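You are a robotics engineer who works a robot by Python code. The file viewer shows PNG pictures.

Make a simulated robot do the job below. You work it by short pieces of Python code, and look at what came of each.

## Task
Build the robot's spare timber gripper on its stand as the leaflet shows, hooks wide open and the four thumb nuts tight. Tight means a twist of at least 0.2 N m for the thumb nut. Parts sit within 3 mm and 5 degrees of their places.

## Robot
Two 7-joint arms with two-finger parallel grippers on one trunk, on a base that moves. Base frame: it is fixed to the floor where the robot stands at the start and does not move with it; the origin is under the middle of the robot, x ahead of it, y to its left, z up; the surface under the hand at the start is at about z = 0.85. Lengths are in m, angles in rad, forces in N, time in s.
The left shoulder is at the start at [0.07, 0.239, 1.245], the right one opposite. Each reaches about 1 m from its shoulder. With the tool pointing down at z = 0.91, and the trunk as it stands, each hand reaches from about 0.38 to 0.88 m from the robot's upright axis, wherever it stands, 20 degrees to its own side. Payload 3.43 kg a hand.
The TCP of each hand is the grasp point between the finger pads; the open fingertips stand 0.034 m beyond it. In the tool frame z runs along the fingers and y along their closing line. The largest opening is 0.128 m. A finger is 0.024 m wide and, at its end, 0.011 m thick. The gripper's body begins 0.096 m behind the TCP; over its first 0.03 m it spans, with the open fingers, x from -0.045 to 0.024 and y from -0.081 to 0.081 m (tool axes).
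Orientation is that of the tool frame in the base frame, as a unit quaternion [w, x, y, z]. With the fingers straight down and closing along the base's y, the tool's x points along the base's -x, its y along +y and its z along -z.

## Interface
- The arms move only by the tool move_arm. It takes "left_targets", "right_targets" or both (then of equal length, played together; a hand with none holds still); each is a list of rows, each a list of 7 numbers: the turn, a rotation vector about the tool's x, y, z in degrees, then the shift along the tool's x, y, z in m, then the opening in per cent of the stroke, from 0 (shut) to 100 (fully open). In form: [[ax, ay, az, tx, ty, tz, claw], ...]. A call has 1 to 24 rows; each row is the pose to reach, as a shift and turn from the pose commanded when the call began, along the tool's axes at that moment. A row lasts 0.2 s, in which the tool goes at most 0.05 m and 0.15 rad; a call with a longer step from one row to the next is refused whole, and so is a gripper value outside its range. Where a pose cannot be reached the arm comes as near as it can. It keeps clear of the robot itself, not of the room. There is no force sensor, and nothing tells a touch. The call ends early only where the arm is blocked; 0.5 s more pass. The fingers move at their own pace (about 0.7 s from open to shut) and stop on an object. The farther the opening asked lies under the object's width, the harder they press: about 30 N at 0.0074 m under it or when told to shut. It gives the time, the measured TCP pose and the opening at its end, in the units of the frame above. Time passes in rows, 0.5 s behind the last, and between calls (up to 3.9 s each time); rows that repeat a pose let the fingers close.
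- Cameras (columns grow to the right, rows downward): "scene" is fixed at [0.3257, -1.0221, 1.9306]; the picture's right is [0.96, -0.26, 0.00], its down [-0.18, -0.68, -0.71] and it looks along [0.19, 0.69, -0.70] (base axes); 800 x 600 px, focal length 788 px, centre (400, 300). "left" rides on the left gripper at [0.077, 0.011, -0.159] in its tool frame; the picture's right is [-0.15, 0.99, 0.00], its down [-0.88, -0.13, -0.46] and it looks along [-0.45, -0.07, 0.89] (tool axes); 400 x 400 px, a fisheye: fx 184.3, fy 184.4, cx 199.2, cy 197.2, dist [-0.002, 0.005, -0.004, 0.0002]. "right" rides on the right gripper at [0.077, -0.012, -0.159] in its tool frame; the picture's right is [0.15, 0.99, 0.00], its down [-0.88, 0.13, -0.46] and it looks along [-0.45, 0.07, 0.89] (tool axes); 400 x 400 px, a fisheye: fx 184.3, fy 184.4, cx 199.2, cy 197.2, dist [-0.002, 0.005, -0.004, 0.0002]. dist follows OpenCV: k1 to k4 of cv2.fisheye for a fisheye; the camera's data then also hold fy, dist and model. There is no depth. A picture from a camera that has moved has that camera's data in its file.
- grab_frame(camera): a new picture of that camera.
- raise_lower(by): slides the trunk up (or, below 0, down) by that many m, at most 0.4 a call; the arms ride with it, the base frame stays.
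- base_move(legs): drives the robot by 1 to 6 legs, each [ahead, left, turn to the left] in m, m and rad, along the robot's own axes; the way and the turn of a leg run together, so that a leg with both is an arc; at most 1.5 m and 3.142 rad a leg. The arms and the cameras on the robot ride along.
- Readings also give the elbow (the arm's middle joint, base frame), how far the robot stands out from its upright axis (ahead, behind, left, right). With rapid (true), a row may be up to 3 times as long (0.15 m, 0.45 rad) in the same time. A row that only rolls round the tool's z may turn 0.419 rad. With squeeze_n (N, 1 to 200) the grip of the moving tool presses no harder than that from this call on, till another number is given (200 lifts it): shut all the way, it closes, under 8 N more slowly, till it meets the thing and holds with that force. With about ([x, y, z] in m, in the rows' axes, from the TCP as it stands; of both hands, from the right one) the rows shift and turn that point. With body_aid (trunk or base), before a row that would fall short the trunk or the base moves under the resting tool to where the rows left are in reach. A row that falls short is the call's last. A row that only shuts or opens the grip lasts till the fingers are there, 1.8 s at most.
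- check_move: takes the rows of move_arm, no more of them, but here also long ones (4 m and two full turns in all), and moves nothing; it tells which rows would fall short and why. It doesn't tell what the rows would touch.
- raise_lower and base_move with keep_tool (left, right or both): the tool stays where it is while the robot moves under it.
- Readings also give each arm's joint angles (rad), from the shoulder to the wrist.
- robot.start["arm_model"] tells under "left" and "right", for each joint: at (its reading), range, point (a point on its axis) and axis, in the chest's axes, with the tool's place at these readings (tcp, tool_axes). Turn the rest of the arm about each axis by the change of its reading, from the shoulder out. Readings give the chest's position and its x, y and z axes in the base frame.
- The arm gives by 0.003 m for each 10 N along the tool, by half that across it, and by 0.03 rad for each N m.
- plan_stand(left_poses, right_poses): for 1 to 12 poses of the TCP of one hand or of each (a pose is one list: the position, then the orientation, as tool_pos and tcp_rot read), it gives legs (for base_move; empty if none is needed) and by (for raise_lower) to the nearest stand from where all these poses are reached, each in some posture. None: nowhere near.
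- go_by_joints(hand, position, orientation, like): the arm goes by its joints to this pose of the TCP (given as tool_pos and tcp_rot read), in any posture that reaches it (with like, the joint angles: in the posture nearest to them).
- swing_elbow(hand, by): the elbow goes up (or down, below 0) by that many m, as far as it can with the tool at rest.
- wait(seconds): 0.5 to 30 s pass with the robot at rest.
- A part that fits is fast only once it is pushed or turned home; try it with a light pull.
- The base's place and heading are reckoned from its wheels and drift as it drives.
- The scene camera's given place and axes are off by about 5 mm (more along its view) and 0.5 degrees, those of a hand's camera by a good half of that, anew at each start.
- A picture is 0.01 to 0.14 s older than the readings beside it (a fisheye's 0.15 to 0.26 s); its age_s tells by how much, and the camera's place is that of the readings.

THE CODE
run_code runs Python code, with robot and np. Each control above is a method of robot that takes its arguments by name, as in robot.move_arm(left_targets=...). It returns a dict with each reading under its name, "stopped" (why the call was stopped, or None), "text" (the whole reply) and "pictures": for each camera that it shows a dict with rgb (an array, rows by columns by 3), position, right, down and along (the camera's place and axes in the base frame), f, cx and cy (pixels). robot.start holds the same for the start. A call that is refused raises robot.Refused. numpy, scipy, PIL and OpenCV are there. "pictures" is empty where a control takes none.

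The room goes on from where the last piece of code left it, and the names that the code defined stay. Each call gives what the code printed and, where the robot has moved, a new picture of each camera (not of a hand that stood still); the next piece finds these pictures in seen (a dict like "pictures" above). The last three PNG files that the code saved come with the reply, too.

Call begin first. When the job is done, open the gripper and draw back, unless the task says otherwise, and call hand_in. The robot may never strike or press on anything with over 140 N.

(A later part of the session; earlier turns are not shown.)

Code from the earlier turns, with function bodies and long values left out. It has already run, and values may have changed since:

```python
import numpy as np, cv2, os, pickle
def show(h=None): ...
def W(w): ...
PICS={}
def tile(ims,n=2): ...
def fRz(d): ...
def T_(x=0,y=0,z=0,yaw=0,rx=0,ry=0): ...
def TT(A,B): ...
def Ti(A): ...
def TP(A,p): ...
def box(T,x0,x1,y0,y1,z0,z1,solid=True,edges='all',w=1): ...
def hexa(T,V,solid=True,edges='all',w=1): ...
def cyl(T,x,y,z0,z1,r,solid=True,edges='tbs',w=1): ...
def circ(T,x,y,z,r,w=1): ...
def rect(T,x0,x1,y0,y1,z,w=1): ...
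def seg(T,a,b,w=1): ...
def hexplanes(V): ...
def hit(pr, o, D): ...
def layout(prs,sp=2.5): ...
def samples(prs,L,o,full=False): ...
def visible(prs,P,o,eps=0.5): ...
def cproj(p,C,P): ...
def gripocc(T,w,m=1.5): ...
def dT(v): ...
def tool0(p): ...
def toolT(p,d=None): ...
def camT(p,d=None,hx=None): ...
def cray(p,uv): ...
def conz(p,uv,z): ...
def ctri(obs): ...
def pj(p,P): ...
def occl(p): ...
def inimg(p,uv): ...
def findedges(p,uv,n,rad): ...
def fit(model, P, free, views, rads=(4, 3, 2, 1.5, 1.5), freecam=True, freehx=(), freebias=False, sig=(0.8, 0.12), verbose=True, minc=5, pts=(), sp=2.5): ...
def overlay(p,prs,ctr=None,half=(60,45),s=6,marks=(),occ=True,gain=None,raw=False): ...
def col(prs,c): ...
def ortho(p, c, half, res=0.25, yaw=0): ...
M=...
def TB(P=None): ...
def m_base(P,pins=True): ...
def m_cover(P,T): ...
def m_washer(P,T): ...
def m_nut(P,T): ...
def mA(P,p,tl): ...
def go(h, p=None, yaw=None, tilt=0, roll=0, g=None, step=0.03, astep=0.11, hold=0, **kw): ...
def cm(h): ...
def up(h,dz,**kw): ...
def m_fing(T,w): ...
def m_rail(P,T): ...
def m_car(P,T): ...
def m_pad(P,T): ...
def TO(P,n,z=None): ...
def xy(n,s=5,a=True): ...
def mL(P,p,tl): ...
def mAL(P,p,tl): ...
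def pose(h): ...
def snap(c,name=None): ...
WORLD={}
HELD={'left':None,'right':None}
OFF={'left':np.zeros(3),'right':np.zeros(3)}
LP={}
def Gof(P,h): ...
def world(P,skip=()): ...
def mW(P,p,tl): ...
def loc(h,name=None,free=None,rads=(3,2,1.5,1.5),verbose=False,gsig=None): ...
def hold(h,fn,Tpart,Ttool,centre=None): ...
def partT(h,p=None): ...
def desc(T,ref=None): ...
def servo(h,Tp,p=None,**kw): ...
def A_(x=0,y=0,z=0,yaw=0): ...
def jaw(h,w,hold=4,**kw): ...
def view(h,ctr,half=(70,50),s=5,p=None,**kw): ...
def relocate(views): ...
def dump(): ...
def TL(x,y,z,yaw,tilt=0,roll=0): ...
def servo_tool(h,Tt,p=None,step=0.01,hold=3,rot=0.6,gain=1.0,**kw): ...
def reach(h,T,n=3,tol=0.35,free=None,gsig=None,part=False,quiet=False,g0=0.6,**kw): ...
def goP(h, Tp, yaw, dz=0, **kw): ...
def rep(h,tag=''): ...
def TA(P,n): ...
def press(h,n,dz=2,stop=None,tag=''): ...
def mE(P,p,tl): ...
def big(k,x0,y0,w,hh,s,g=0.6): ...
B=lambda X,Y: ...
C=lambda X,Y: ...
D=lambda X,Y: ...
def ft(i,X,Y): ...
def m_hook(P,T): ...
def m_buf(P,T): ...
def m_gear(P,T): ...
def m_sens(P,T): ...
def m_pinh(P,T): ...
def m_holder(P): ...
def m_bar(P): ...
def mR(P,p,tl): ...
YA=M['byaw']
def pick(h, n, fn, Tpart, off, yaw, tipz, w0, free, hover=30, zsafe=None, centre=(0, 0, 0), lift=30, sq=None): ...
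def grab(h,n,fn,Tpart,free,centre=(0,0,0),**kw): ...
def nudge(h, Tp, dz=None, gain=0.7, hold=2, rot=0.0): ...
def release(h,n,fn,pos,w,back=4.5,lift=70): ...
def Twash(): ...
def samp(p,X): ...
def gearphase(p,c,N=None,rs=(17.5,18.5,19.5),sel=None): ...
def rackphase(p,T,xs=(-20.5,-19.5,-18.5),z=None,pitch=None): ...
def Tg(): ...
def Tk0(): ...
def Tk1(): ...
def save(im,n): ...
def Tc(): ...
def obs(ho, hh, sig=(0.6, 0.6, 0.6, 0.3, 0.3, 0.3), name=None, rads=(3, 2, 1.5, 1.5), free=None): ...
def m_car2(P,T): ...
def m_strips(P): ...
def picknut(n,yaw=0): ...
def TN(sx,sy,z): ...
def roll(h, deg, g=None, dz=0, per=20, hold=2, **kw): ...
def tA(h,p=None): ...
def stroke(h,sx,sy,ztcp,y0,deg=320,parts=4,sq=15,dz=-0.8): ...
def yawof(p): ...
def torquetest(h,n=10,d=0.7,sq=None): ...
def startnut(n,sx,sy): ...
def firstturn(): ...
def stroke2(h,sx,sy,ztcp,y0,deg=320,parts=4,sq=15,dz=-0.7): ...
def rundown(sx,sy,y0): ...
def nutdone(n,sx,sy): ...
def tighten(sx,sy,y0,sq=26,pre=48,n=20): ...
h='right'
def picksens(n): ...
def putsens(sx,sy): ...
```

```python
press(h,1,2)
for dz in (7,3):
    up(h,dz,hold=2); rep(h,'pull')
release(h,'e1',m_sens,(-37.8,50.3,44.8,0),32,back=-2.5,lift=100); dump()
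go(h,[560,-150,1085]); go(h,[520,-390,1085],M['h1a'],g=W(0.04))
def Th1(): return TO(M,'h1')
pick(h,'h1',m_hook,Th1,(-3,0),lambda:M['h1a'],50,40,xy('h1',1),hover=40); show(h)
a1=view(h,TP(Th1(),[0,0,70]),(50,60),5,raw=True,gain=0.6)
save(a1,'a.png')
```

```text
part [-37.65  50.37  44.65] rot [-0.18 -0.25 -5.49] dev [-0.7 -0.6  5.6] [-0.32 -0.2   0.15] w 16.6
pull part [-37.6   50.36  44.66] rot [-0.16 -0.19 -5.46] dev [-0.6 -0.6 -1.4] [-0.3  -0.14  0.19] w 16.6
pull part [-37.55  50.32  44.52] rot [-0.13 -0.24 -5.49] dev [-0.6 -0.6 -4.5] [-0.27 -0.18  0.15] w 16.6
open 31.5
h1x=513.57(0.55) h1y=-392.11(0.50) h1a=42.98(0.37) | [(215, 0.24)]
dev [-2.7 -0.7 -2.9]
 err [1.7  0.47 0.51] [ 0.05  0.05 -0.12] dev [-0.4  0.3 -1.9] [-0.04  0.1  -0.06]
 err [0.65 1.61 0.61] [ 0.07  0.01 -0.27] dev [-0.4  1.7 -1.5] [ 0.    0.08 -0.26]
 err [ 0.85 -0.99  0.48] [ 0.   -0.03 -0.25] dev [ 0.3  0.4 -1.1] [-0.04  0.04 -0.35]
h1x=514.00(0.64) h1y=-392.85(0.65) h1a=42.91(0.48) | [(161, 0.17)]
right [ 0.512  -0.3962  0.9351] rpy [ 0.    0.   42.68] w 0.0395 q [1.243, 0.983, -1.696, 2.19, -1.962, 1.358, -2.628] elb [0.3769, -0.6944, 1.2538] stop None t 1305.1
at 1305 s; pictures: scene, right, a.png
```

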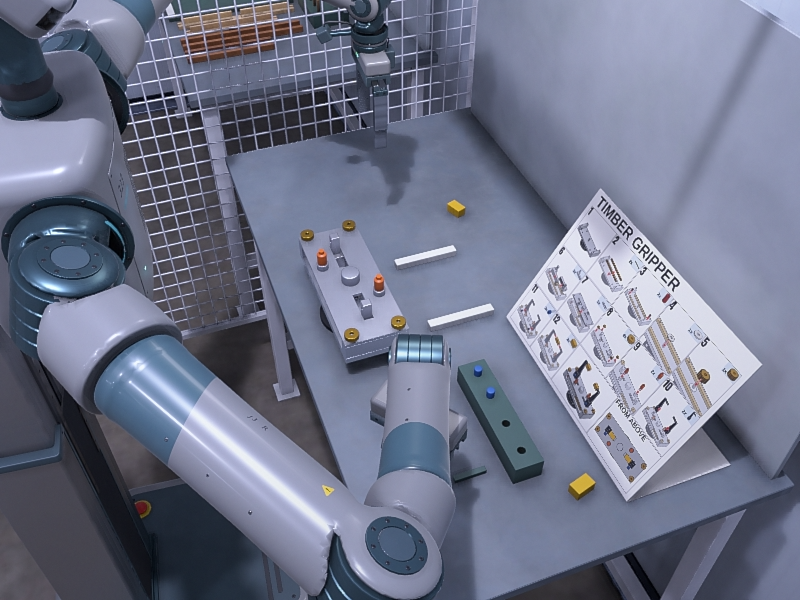

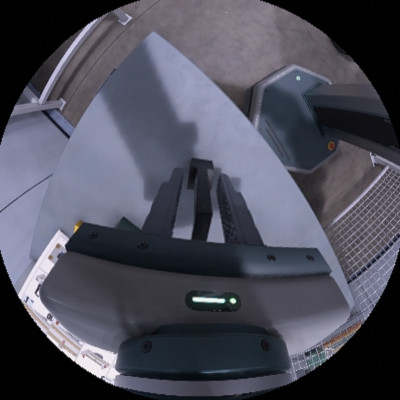

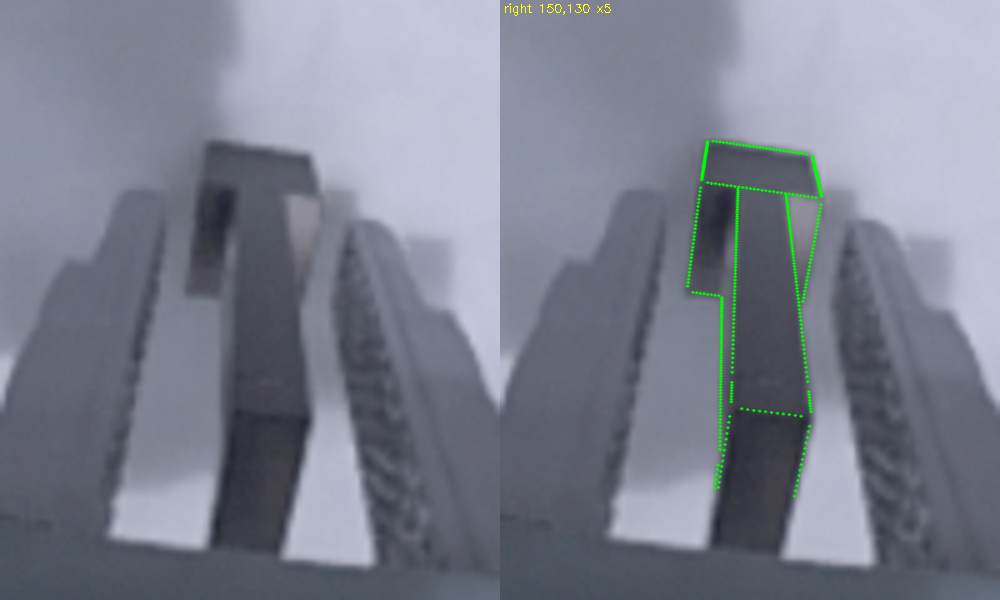

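```python
def grabrel(h,n,fn,Tp,centre,**kw):
    T0=toolT(LP[h]); w=jaw(h,0,6,**kw); hold(h,fn,Tp,T0,centre=list(centre)); WORLD.pop(n,None); print('w',w,'G',np.round(HELD[h]['G'][0],2),np.round(HELD[h]['G'][1],3).tolist())
grabrel(h,'h1',m_hook,Th1(),(0,0,65))
up(h,30,step=0.008,hold=3); p=loc(h,gsig=(.5,.3,.5,.3,.5,.3))
up(h,125,step=0.025); go(h,[600,-250,1095],0,step=0.025); T=A_(0,M['k0y'],33.6,-90)
goP(h,T,YA-90,dz=72,step=0.025); goP(h,T,YA-90,dz=48,step=0.01,hold=3); show(h)
p=loc(h,gsig=(.4,.2,.3,.2,.4,.2),free=dict(k0y=1,k0x=.5)); print(desc(partT(h)))
save(view(h,partT(h)[0],(50,60),5,raw=True,gain=0.7),'a.png')
```

```text
w 11.799999999999999 G [-2.95  0.02 84.42] [[-1.0, 0.003, -0.0], [0.003, 1.0, -0.0], [0.0, -0.0, -1.0]]
gr0=-0.09(0.27) gr1=0.02(0.21) gr2=-0.05(0.48) gr3=0.01(0.28) gr4=0.18(0.22) gr5=0.02(0.29) | [(85, 0.12)]
right [0.4913 0.1154 1.0671] rpy [ -0.15   0.17 -84.68] w 0.0118 q [1.492, -0.248, -1.592, 1.567, -1.651, 1.566, 0.15] elb [0.5317, -0.2222, 1.3068] stop None t 1317.8
k0y=94.00(1.00) k0x=0.00(0.49) gr0=-0.16(0.26) gr1=0.07(0.17) gr2=-0.05(0.29) gr3=0.03(0.19) gr4=0.18(0.21) gr5=0.03(0.20) | [(649, 0.34)]
[-1.58 94.1  79.37] rot [  0.18   0.48 -89.99]
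at 1318 s; pictures: scene, right, a.png
```

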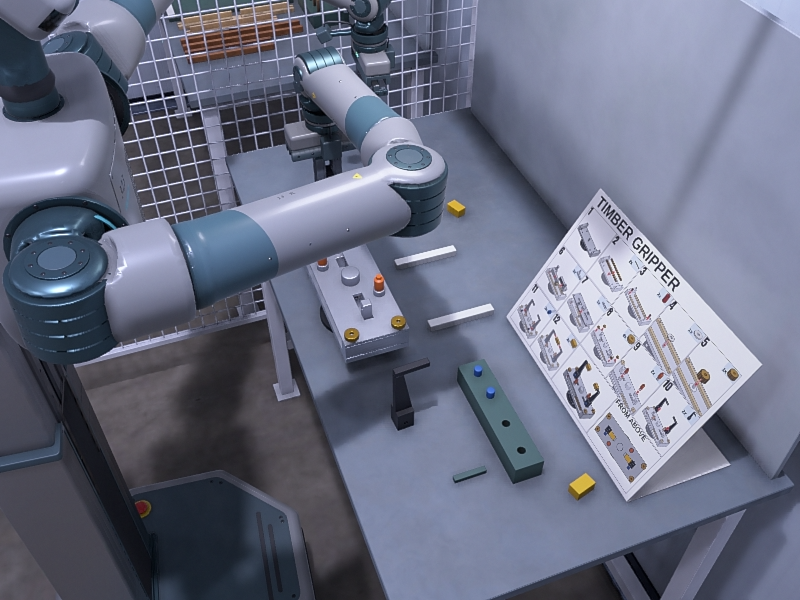

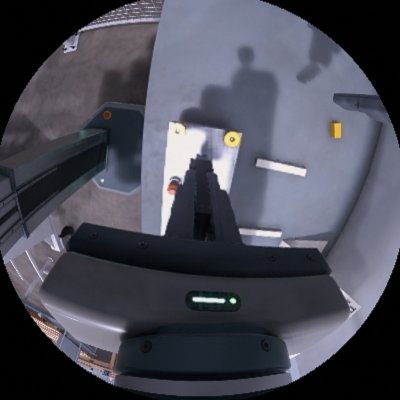

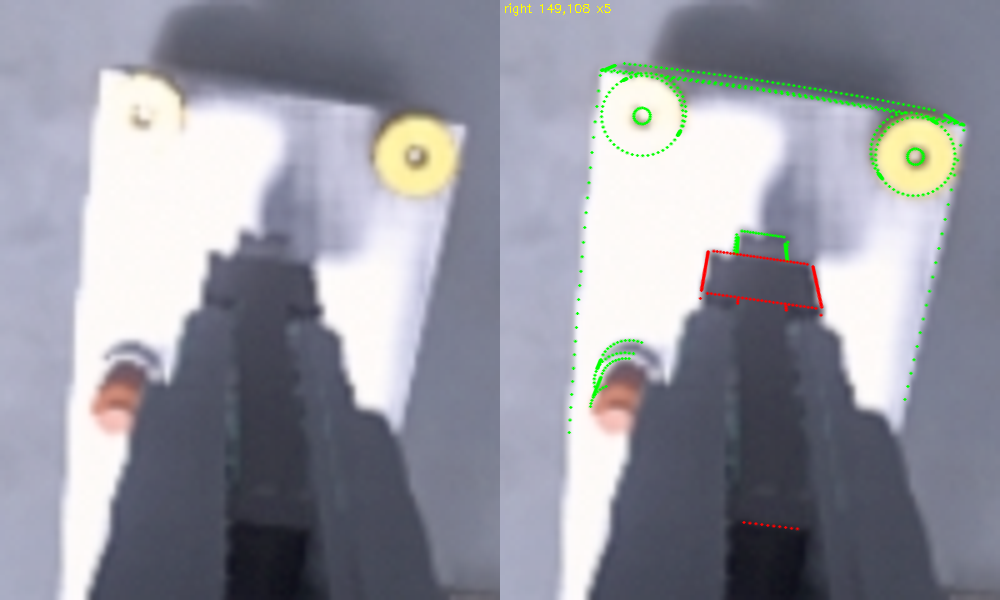

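```python
def puthook(T):
    reach(h,(T[0]+[0,0,37],T[1]),2,part=True)
    for dz in (-2,-1.5,-1.5,-1.5,-2,-2,-3,-4,-4,-4,-4,-3,-2,-2,-2,-2,-2):
        nudge(h,T,dz,gain=0.45); p=rep(h)
        if p['dev'][2]-OFF[h][2]>3.2: break
    save(view(h,partT(h)[0],(50,60),5,raw=True,gain=0.7),'a.png')
T=A_(0,94.1,33.6,-90); puthook(T)
```

```text
err [-0.74 -1.64  0.37] [-0.25 -0.13 -0.02] dev [-1.9 -1.  -1.6] [-0.19 -0.01 -0.13]
 err [ 0.73 -1.02 -1.  ] [-0.28 -0.1  -0.05] dev [-1.2 -1.5 -2.7] [-0.32 -0.03 -0.17]
 part [ 0.57 93.84 68.1 ] rot [ -0.14  -0.34 -90.07] dev [-1.1 -1.1 -2.2] [-0.33 -0.09 -0.19] w 11.8
 part [-0.29 94.61 66.25] rot [ -0.16  -0.38 -90.03] dev [-1.8 -0.4 -2.5] [-0.37 -0.1  -0.16] w 11.8
 part [ 0.22 94.42 64.72] rot [ -0.13  -0.25 -90.03] dev [-1.3 -0.5 -2.6] [-0.27 -0.03 -0.15] w 11.8
 part [-0.49 94.66 63.4 ] rot [  0.02  -0.41 -89.98] dev [-2.2 -0.2 -2.4] [-0.26 -0.22 -0.1 ] w 11.8
 part [-0.65 94.24 61.5 ] rot [ -0.1   -0.29 -89.99] dev [-2.4 -0.4 -2.3] [-0.28 -0.08 -0.11] w 11.8
 part [ 0.39 94.11 59.87] rot [ -0.14   0.09 -90.06] dev [-1.2 -0.7 -1.9] [-0.09  0.22 -0.19] w 11.8
 part [ 0.47 94.82 56.05] rot [ -0.06   0.17 -90.09] dev [-1.  -0.1 -2.7] [ 0.01  0.22 -0.21] w 11.8
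 part [ 0.52 94.26 51.51] rot [  0.19  -0.15 -90.04] dev [-1.3 -0.3 -3.3] [ 0.01 -0.14 -0.16] w 11.8
 part [ 0.5  94.84 48.37] rot [  0.14  -0.18 -90.03] dev [-1.1  0.5 -2.4] [-0.05 -0.13 -0.16] w 11.8
 part [ 0.06 93.7  44.13] rot [  0.33   0.01 -90.05] dev [-1.2 -0.7 -2.6] [ 0.2  -0.11 -0.17] w 11.8
 part [ 0.03 94.17 40.53] rot [  0.44  -0.11 -90.11] dev [-1.4 -0.4 -2.2] [ 0.2  -0.26 -0.23] w 11.8
 part [-0.09 94.   36.48] rot [  0.21  -0.27 -90.09] dev [-1.5 -0.2 -3.3] [-0.05 -0.23 -0.21] w 11.8
 part [ 0.18 93.81 35.96] rot [  0.26  -0.23 -90.04] dev [-1.3 -0.5 -1.8] [ 0.01 -0.24 -0.17] w 11.8
 part [ 0.15 93.87 36.1 ] rot [  0.14  -0.25 -90.05] dev [-1.1 -0.4  0.3] [-0.09 -0.18 -0.17] w 11.8
 part [ 0.14 93.89 35.98] rot [  0.22  -0.25 -90.05] dev [-1.1 -0.6  2.2] [-0.03 -0.23 -0.17] w 11.8
at 1331 s; pictures: scene, right, a.png
```

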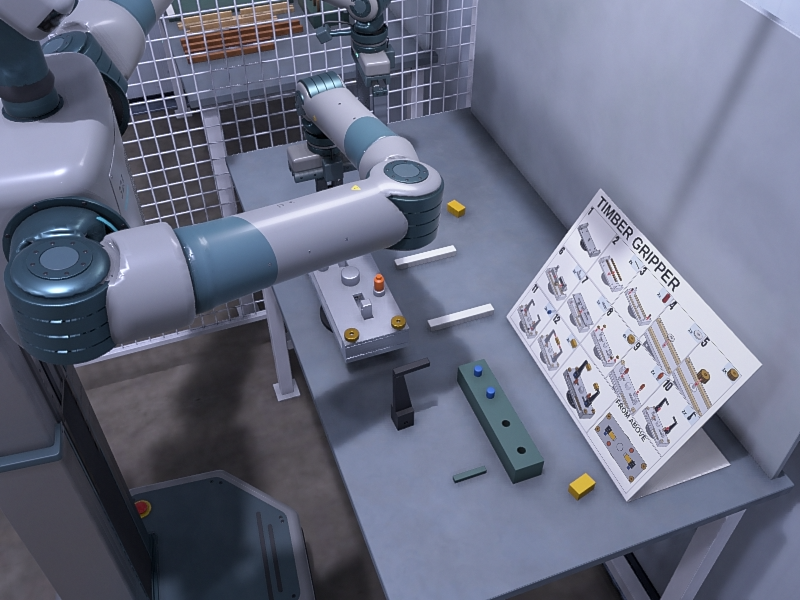

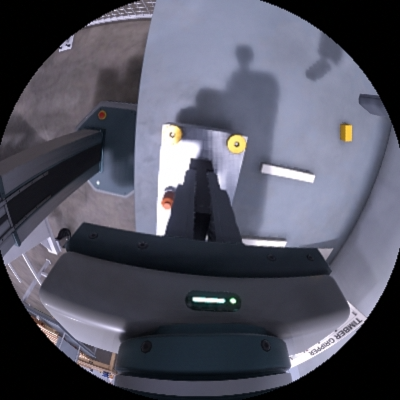

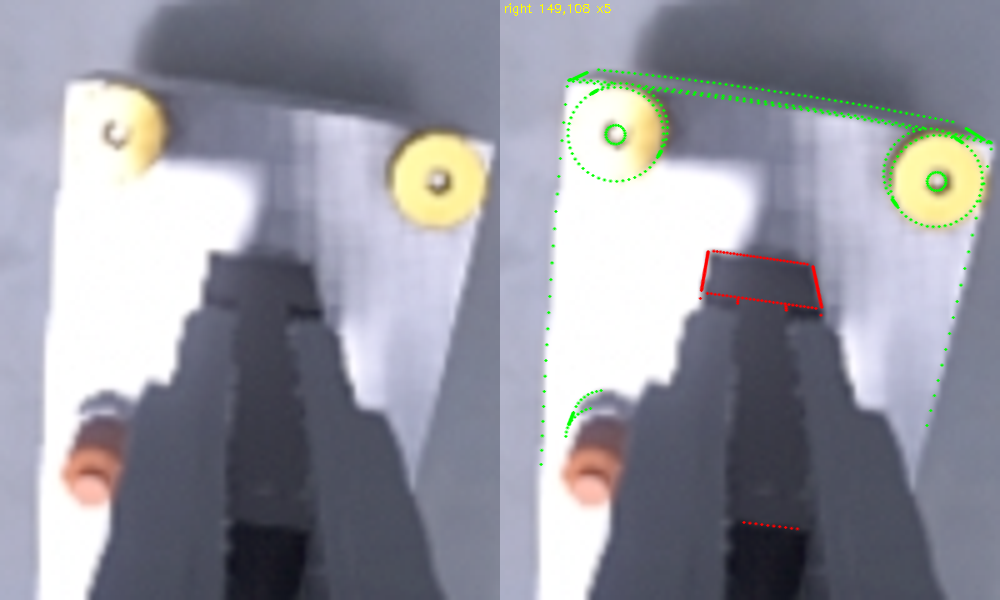

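```python
import types
print(list(PICS))
h='right'
p=rep(h); show(h)
s=snap('scene','sc')
save(tile([view(h,TP(partT(h),(0,0,20)),(80,70),5,raw=True)],1),'a.png')
save(s['rgb'],'b.png')
import dis
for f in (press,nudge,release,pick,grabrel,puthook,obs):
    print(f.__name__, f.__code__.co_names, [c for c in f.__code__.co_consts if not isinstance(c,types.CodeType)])
```

```text
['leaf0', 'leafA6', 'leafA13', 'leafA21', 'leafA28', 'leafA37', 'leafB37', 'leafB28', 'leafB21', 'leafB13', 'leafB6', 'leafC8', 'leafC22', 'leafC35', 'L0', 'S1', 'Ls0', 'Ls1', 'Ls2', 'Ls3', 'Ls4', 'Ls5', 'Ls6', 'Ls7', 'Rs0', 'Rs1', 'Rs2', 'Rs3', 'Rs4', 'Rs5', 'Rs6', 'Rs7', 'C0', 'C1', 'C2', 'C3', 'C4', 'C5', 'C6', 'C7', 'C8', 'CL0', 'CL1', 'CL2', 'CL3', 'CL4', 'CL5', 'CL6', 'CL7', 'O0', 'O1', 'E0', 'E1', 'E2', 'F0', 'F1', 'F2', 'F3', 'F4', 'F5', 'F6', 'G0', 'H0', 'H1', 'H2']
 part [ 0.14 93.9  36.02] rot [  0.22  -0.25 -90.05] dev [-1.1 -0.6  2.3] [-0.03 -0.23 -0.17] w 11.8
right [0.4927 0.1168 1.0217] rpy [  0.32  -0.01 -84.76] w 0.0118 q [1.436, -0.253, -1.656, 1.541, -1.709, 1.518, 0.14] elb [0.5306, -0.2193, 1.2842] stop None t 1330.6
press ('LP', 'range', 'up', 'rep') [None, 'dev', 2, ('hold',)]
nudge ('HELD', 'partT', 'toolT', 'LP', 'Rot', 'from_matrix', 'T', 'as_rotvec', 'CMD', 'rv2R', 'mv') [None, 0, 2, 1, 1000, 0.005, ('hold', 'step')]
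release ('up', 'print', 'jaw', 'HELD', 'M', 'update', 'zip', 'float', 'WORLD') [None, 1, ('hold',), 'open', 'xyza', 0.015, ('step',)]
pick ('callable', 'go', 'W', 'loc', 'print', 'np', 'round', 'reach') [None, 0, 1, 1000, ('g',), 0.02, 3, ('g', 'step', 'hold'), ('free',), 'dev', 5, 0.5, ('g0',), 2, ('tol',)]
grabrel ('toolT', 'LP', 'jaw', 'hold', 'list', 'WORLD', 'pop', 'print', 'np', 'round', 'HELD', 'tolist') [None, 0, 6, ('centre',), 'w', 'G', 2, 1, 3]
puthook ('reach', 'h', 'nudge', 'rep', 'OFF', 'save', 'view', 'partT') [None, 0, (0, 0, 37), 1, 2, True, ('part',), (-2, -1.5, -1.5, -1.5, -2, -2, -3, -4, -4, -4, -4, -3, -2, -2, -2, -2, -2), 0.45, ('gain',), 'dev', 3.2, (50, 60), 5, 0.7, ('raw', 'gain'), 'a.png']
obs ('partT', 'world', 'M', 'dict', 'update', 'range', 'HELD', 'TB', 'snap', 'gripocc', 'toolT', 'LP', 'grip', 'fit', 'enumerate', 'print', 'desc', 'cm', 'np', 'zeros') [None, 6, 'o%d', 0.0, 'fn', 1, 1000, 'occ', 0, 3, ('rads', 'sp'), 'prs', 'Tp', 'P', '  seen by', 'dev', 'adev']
at 1331 s; pictures: a.png, b.png
```

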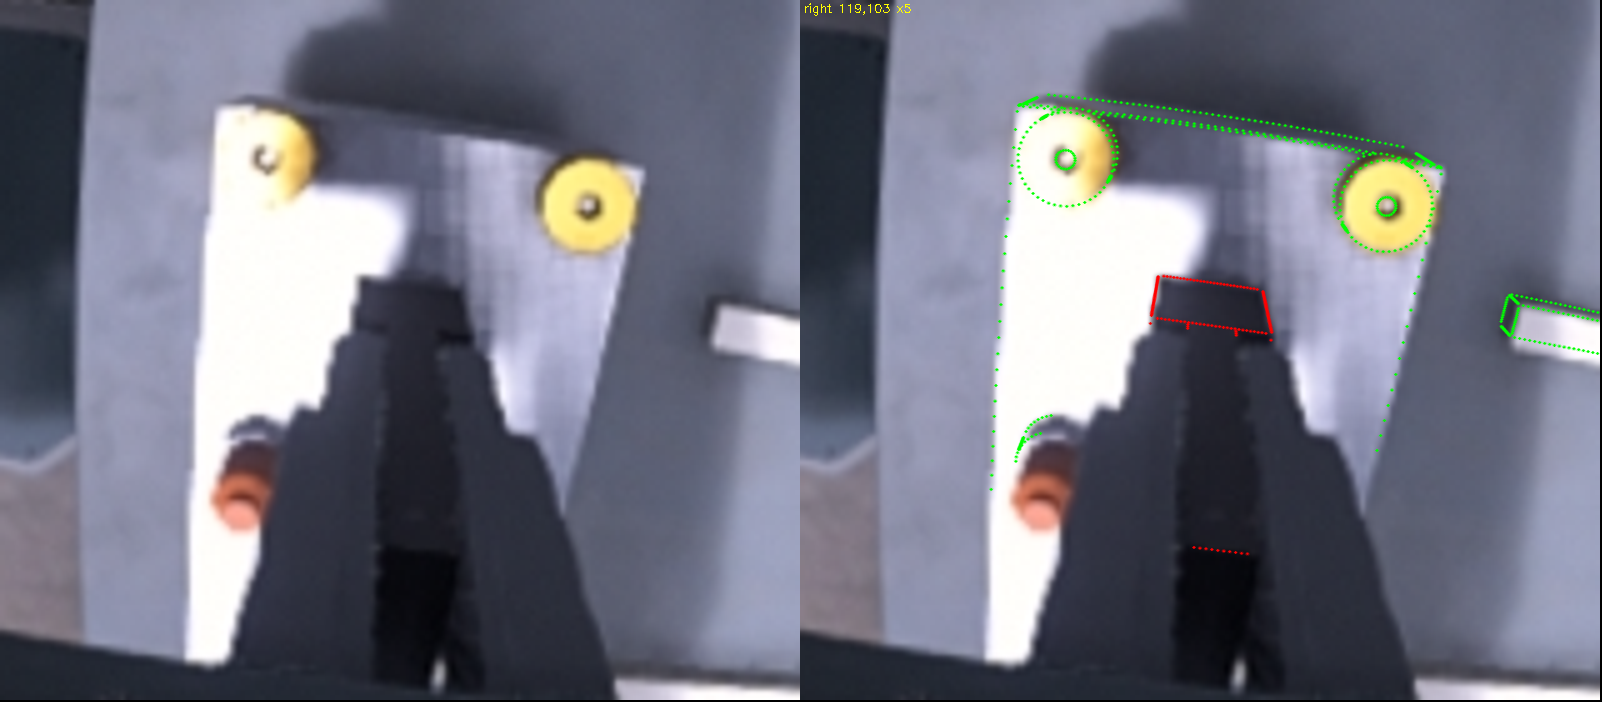

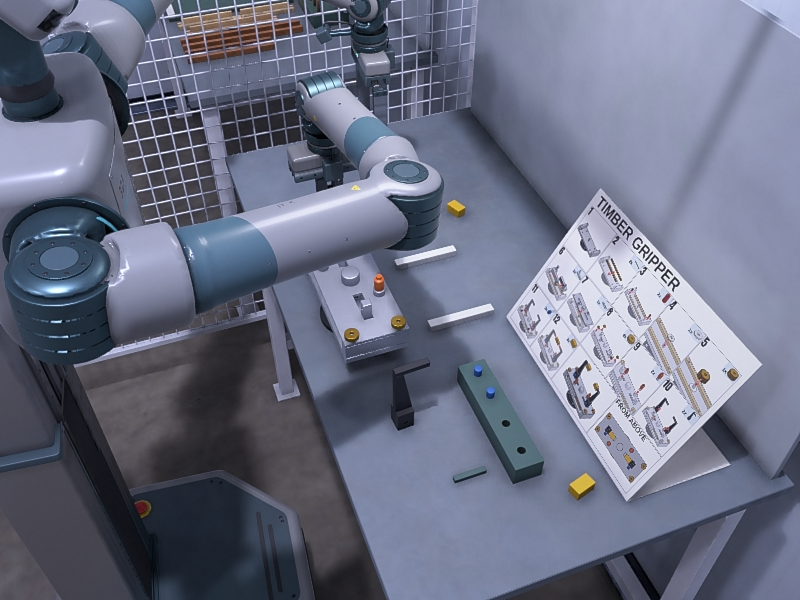

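```python
for i in range(3):
    up(h,-1.2,hold=2); p=rep(h)
p=loc(h,gsig=(0.5,0.3,1,0.3,0.3,0.3)); print(desc(partT(h)))
save(tile([view(h,TP(partT(h),(0,0,20)),(80,70),5,raw=True)],1),'a.png')
```

```text
part [ 0.14 93.92 36.01] rot [  0.25  -0.24 -90.05] dev [-1.1 -0.6  3.4] [-0.   -0.24 -0.17] w 11.8
 part [-0.05 93.79 35.62] rot [  0.23  -0.23 -90.15] dev [-1.3 -0.7  4.3] [-0.02 -0.22 -0.28] w 11.8
 part [-0.06 93.82 35.67] rot [  0.17  -0.28 -90.14] dev [-1.3 -0.6  5.5] [-0.08 -0.22 -0.26] w 11.8
gr0=-0.11(0.33) gr1=0.22(0.21) gr2=-0.07(0.84) gr3=0.07(0.28) gr4=0.18(0.22) gr5=0.06(0.29) | [(517, 0.29)]
[ 0.12 93.83 35.57] rot [  0.15  -0.24 -90.16]
at 1333 s; pictures: scene, a.png
```

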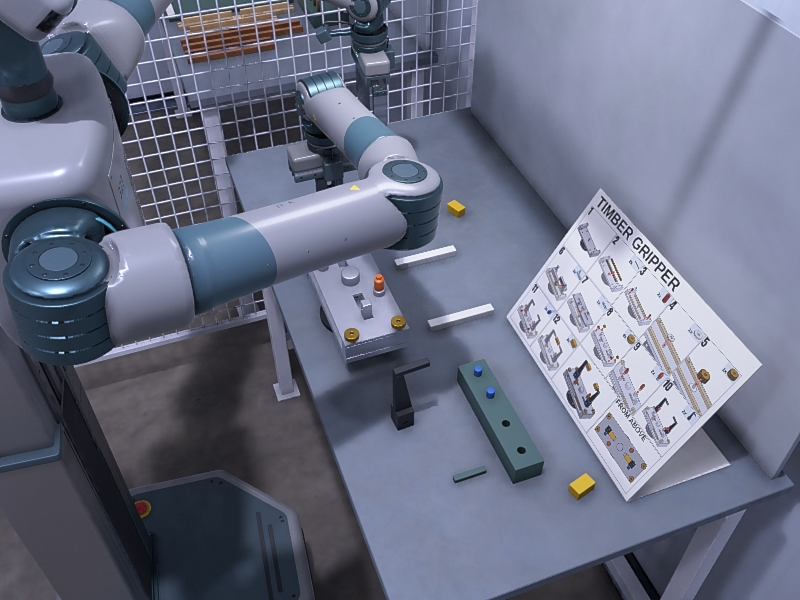

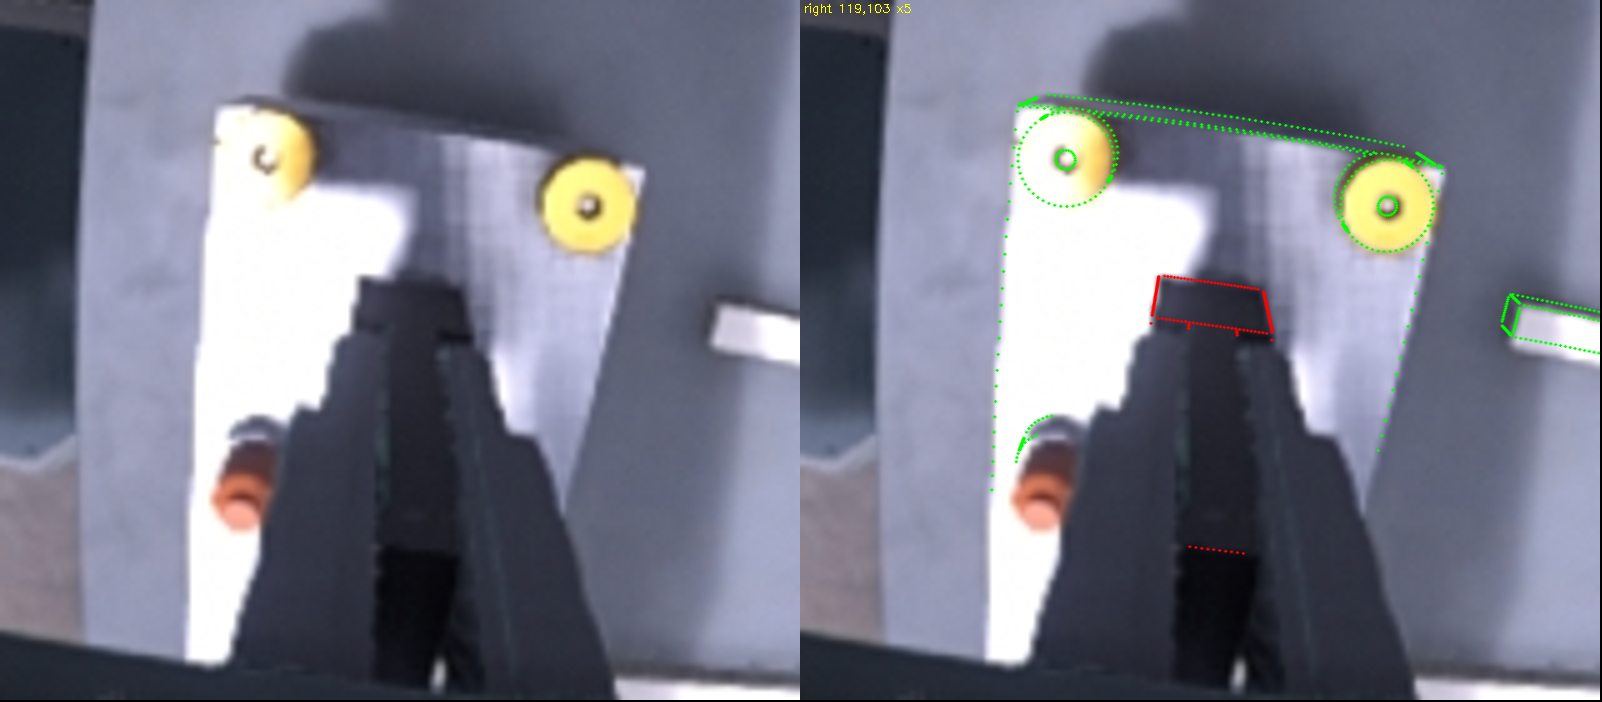

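```python
for dz in (4,3.5,1.5,1.5):
    up(h,dz,hold=2); p=rep(h)
```

```text
part [ 0.06 93.87 35.55] rot [  0.23  -0.16 -90.16] dev [-1.3 -0.7  1.4] [ 0.02 -0.21 -0.25] w 11.8
 part [-0.   94.34 35.51] rot [  0.28  -0.16 -90.11] dev [-1.5 -0.3 -2.2] [ 0.06 -0.24 -0.21] w 11.8
 part [ 0.06 94.22 35.66] rot [  0.35  -0.13 -90.12] dev [-1.4 -0.5 -3.5] [ 0.12 -0.26 -0.22] w 11.8
 part [ 0.34 94.12 37.48] rot [  0.27  -0.13 -90.13] dev [-1.1 -0.5 -3.2] [ 0.07 -0.22 -0.23] w 11.8
at 1336 s; pictures: scene
```

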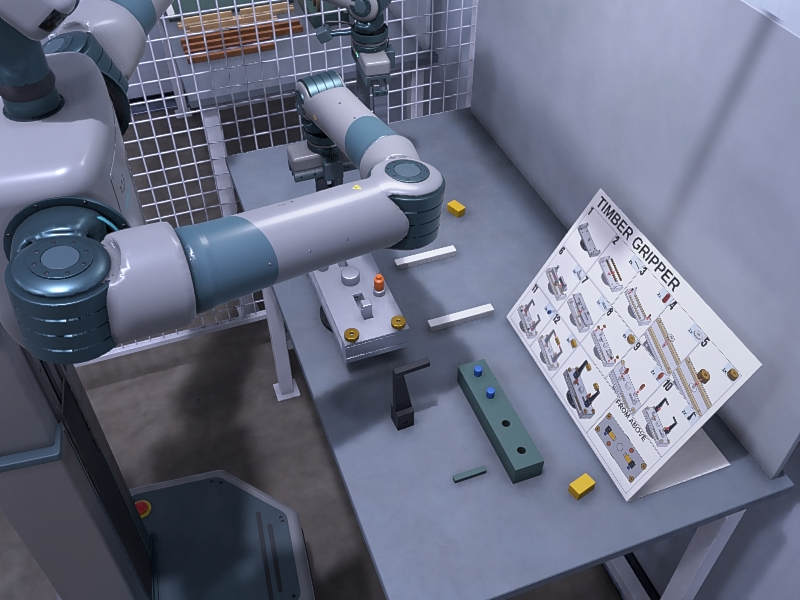

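```python
for dz in (-2,-2,-1.5):
    up(h,dz,hold=2); p=rep(h)
up(h,2.0,hold=2); p=rep(h)
print(jaw(h,40)); HELD[h]=None
M.update(h1x=0.,h1y=94.,h1a=-90.,h1z=35.6)
WORLD['h1']=lambda P:m_hook(P,TA(P,'h1'))
up(h,110,step=0.02)
p=loc(h,'K0',free=dict(h1x=1,h1y=1,h1a=1))
save(view(h,TP(A_(0,94,100),(0,0,0)),(90,90),5,raw=True),'a.png')
```

```text
part [-0.1  94.04 36.5 ] rot [  0.42  -0.13 -90.16] dev [-1.6 -0.8 -2.2] [ 0.17 -0.3  -0.25] w 11.8
 part [-0.13 94.   35.87] rot [  0.28  -0.34 -90.17] dev [-1.8 -0.5 -0.8] [-0.05 -0.37 -0.27] w 11.8
 part [-0.09 94.05 35.93] rot [  0.33  -0.26 -90.14] dev [-1.7 -0.6  0.7] [ 0.04 -0.34 -0.24] w 11.8
 part [-0.08 94.78 35.27] rot [  0.38  -0.08 -90.07] dev [-1.6 -0.1 -1.9] [ 0.17 -0.25 -0.17] w 11.8
39.699999999999996
h1x=-0.37(0.28) h1y=93.76(0.37) h1a=-89.91(0.40) | [(945, 0.4)]
at 1341 s; pictures: scene, right, a.png
```

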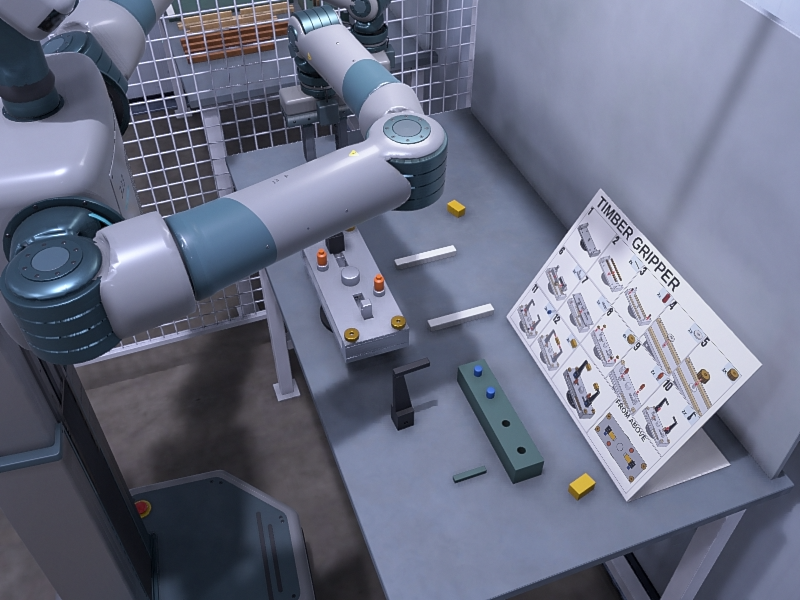

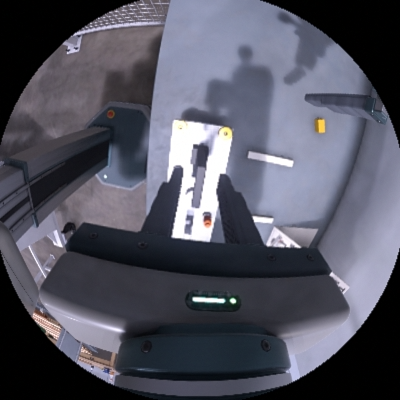

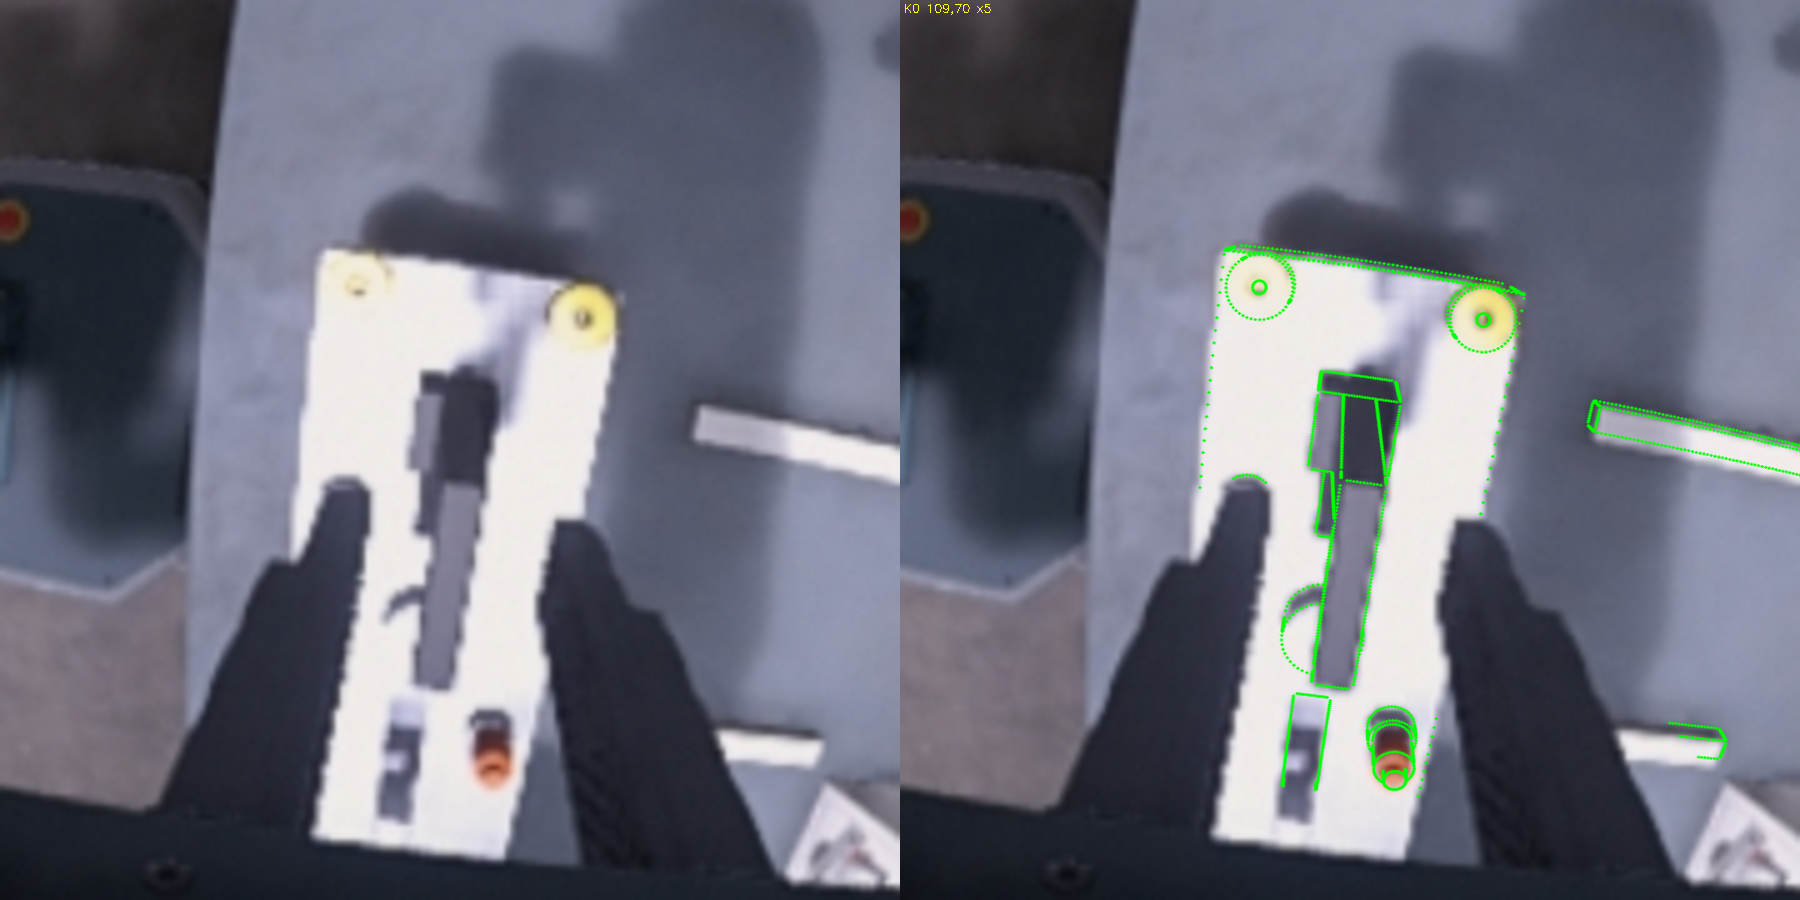

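```python
print(cm(h))
up(h,15)
yaw=M['h0a']-180
go(h,(528,-250,1150),yaw,g=W(0.04))
show(h)
go(h,(526,-250,1040),yaw,hold=3)
p=loc(h,'K1',free=xy('h0',2))
save(view(h,TP(TO(M,'h0'),(0,0,60)),(90,90),5,raw=True),'a.png')
```

```text
[ 493.7658  116.8077 1133.089 ]
right [ 0.5255 -0.251   1.1488] rpy [   0.24    0.1  -171.31] w 0.0397 q [1.599, 0.634, -1.459, 2.218, -1.482, 1.662, 1.436] elb [0.4957, -0.5863, 1.3538] stop None t 1345.2
h0x=528.31(0.37) h0y=-250.23(0.21) h0a=8.31(0.43) | [(1921, 0.25)]
at 1347 s; pictures: scene, right, a.png
```

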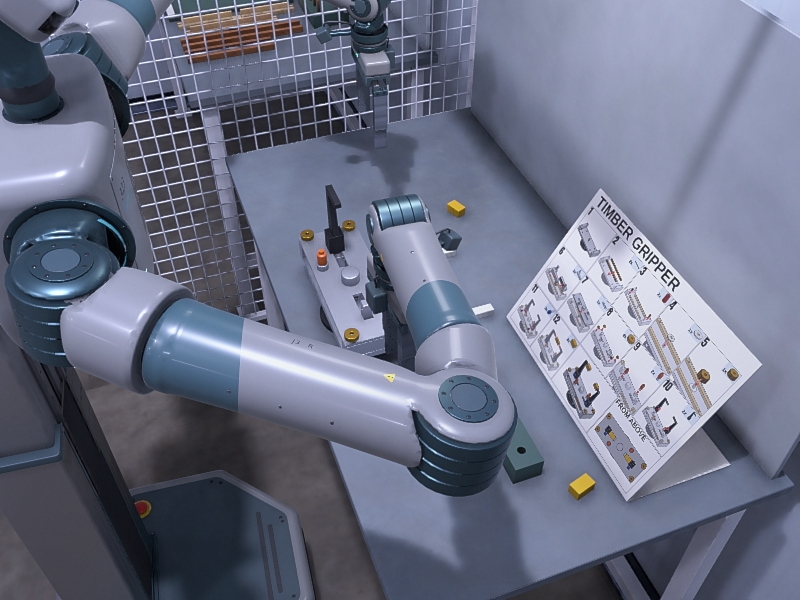

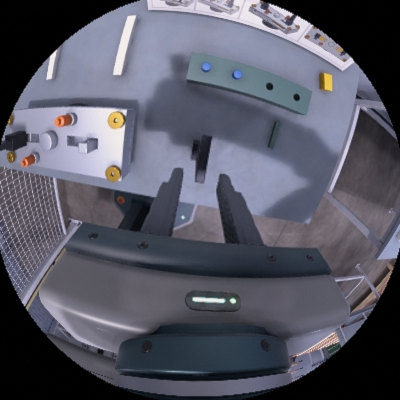

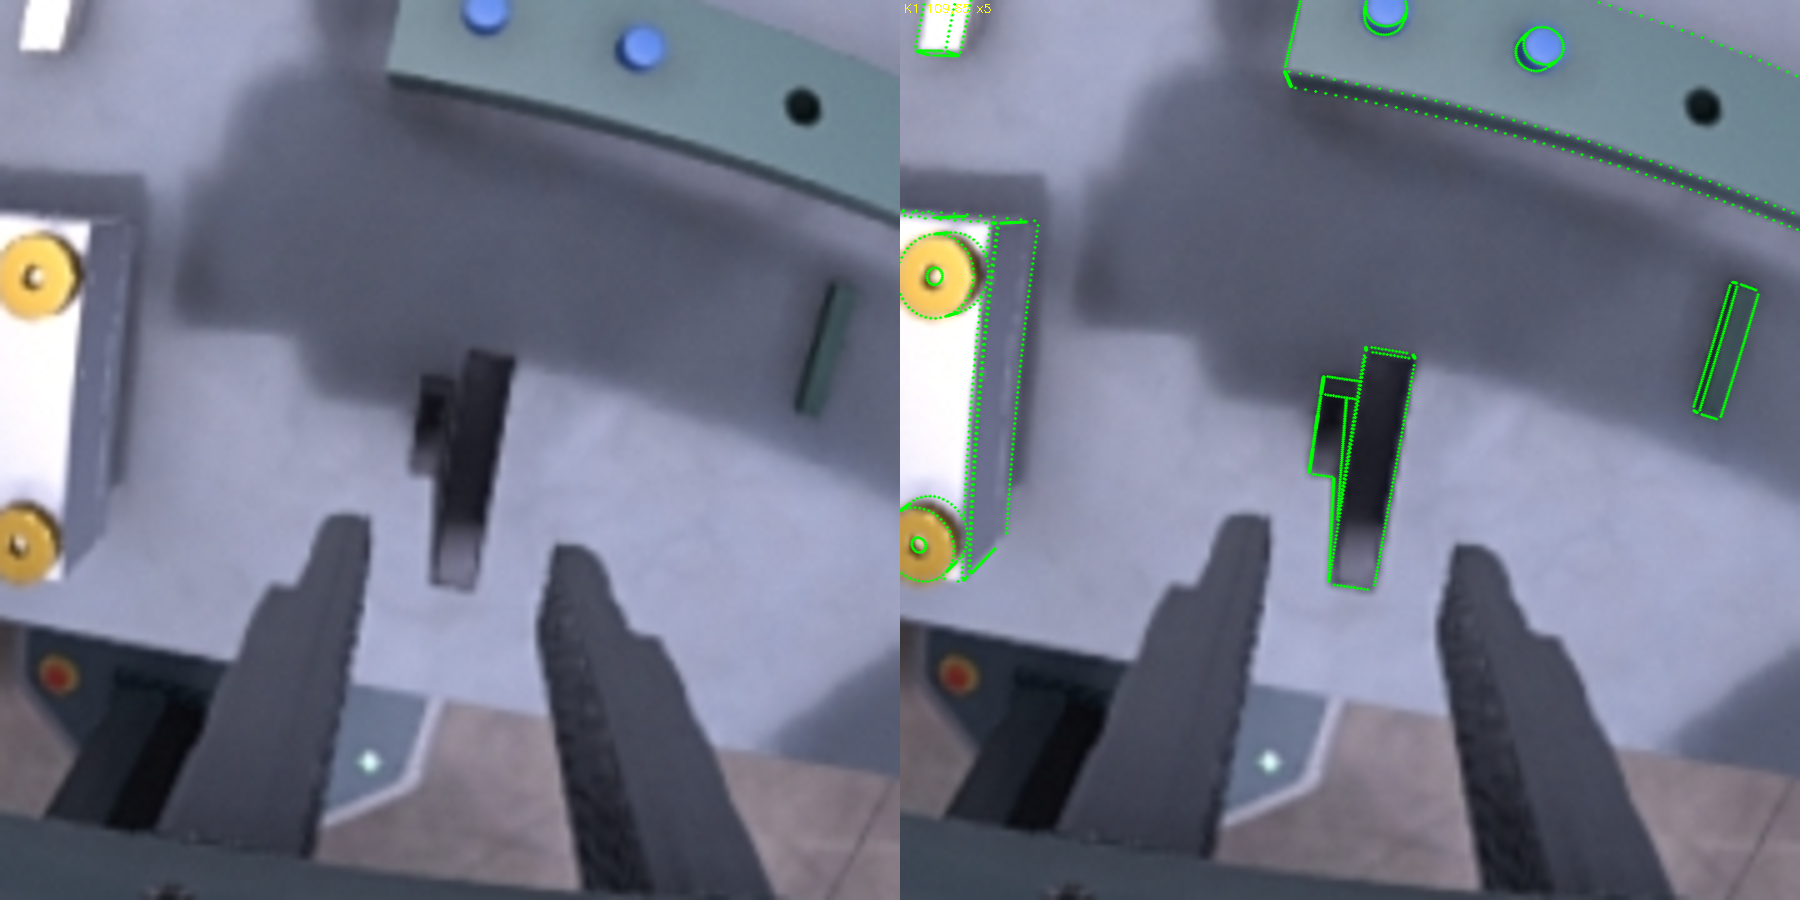

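```python
yaw=M['h0a']-180
pick(h,'h0',m_hook,lambda:TO(M,'h0'),(-3,0),yaw,50,40,xy('h0',1),hover=40)
p=loc(h,'K2',free=xy('h0',1))
print(desc(toolT(p),TO(M,'h0')))
save(view(h,TP(TO(M,'h0'),(0,0,60)),(90,90),5,raw=True),'a.png')
```

```text
h0x=528.44(0.30) h0y=-250.41(0.18) h0a=8.40(0.32) | [(1496, 0.24)]
dev [-1.4 -1.4 -1.7]
 err [-1.21  1.17  1.72] [ 0.06  0.02 -0.06] dev [-2.8  0.   0.1] [ 0.08  0.06 -0.14]
 err [0.4  1.24 0.63] [ 0.09 -0.07 -0.06] dev [-1.9  0.8 -0. ] [ 0.14 -0.03 -0.17]
 err [-0.37 -0.53 -0.1 ] [ 0.08 -0.01 -0.06] dev [-2.4  0.1 -0.2] [ 0.16  0.01 -0.19]
h0x=528.71(0.25) h0y=-250.16(0.17) h0a=8.66(0.31) | [(1190, 0.24)]
h0x=528.77(0.26) h0y=-250.16(0.17) h0a=8.69(0.32) | [(1181, 0.23)]
[-3.82 -0.53 83.88] rot [-179.95    0.69   -0.04]
at 1352 s; pictures: scene, right, a.png
```

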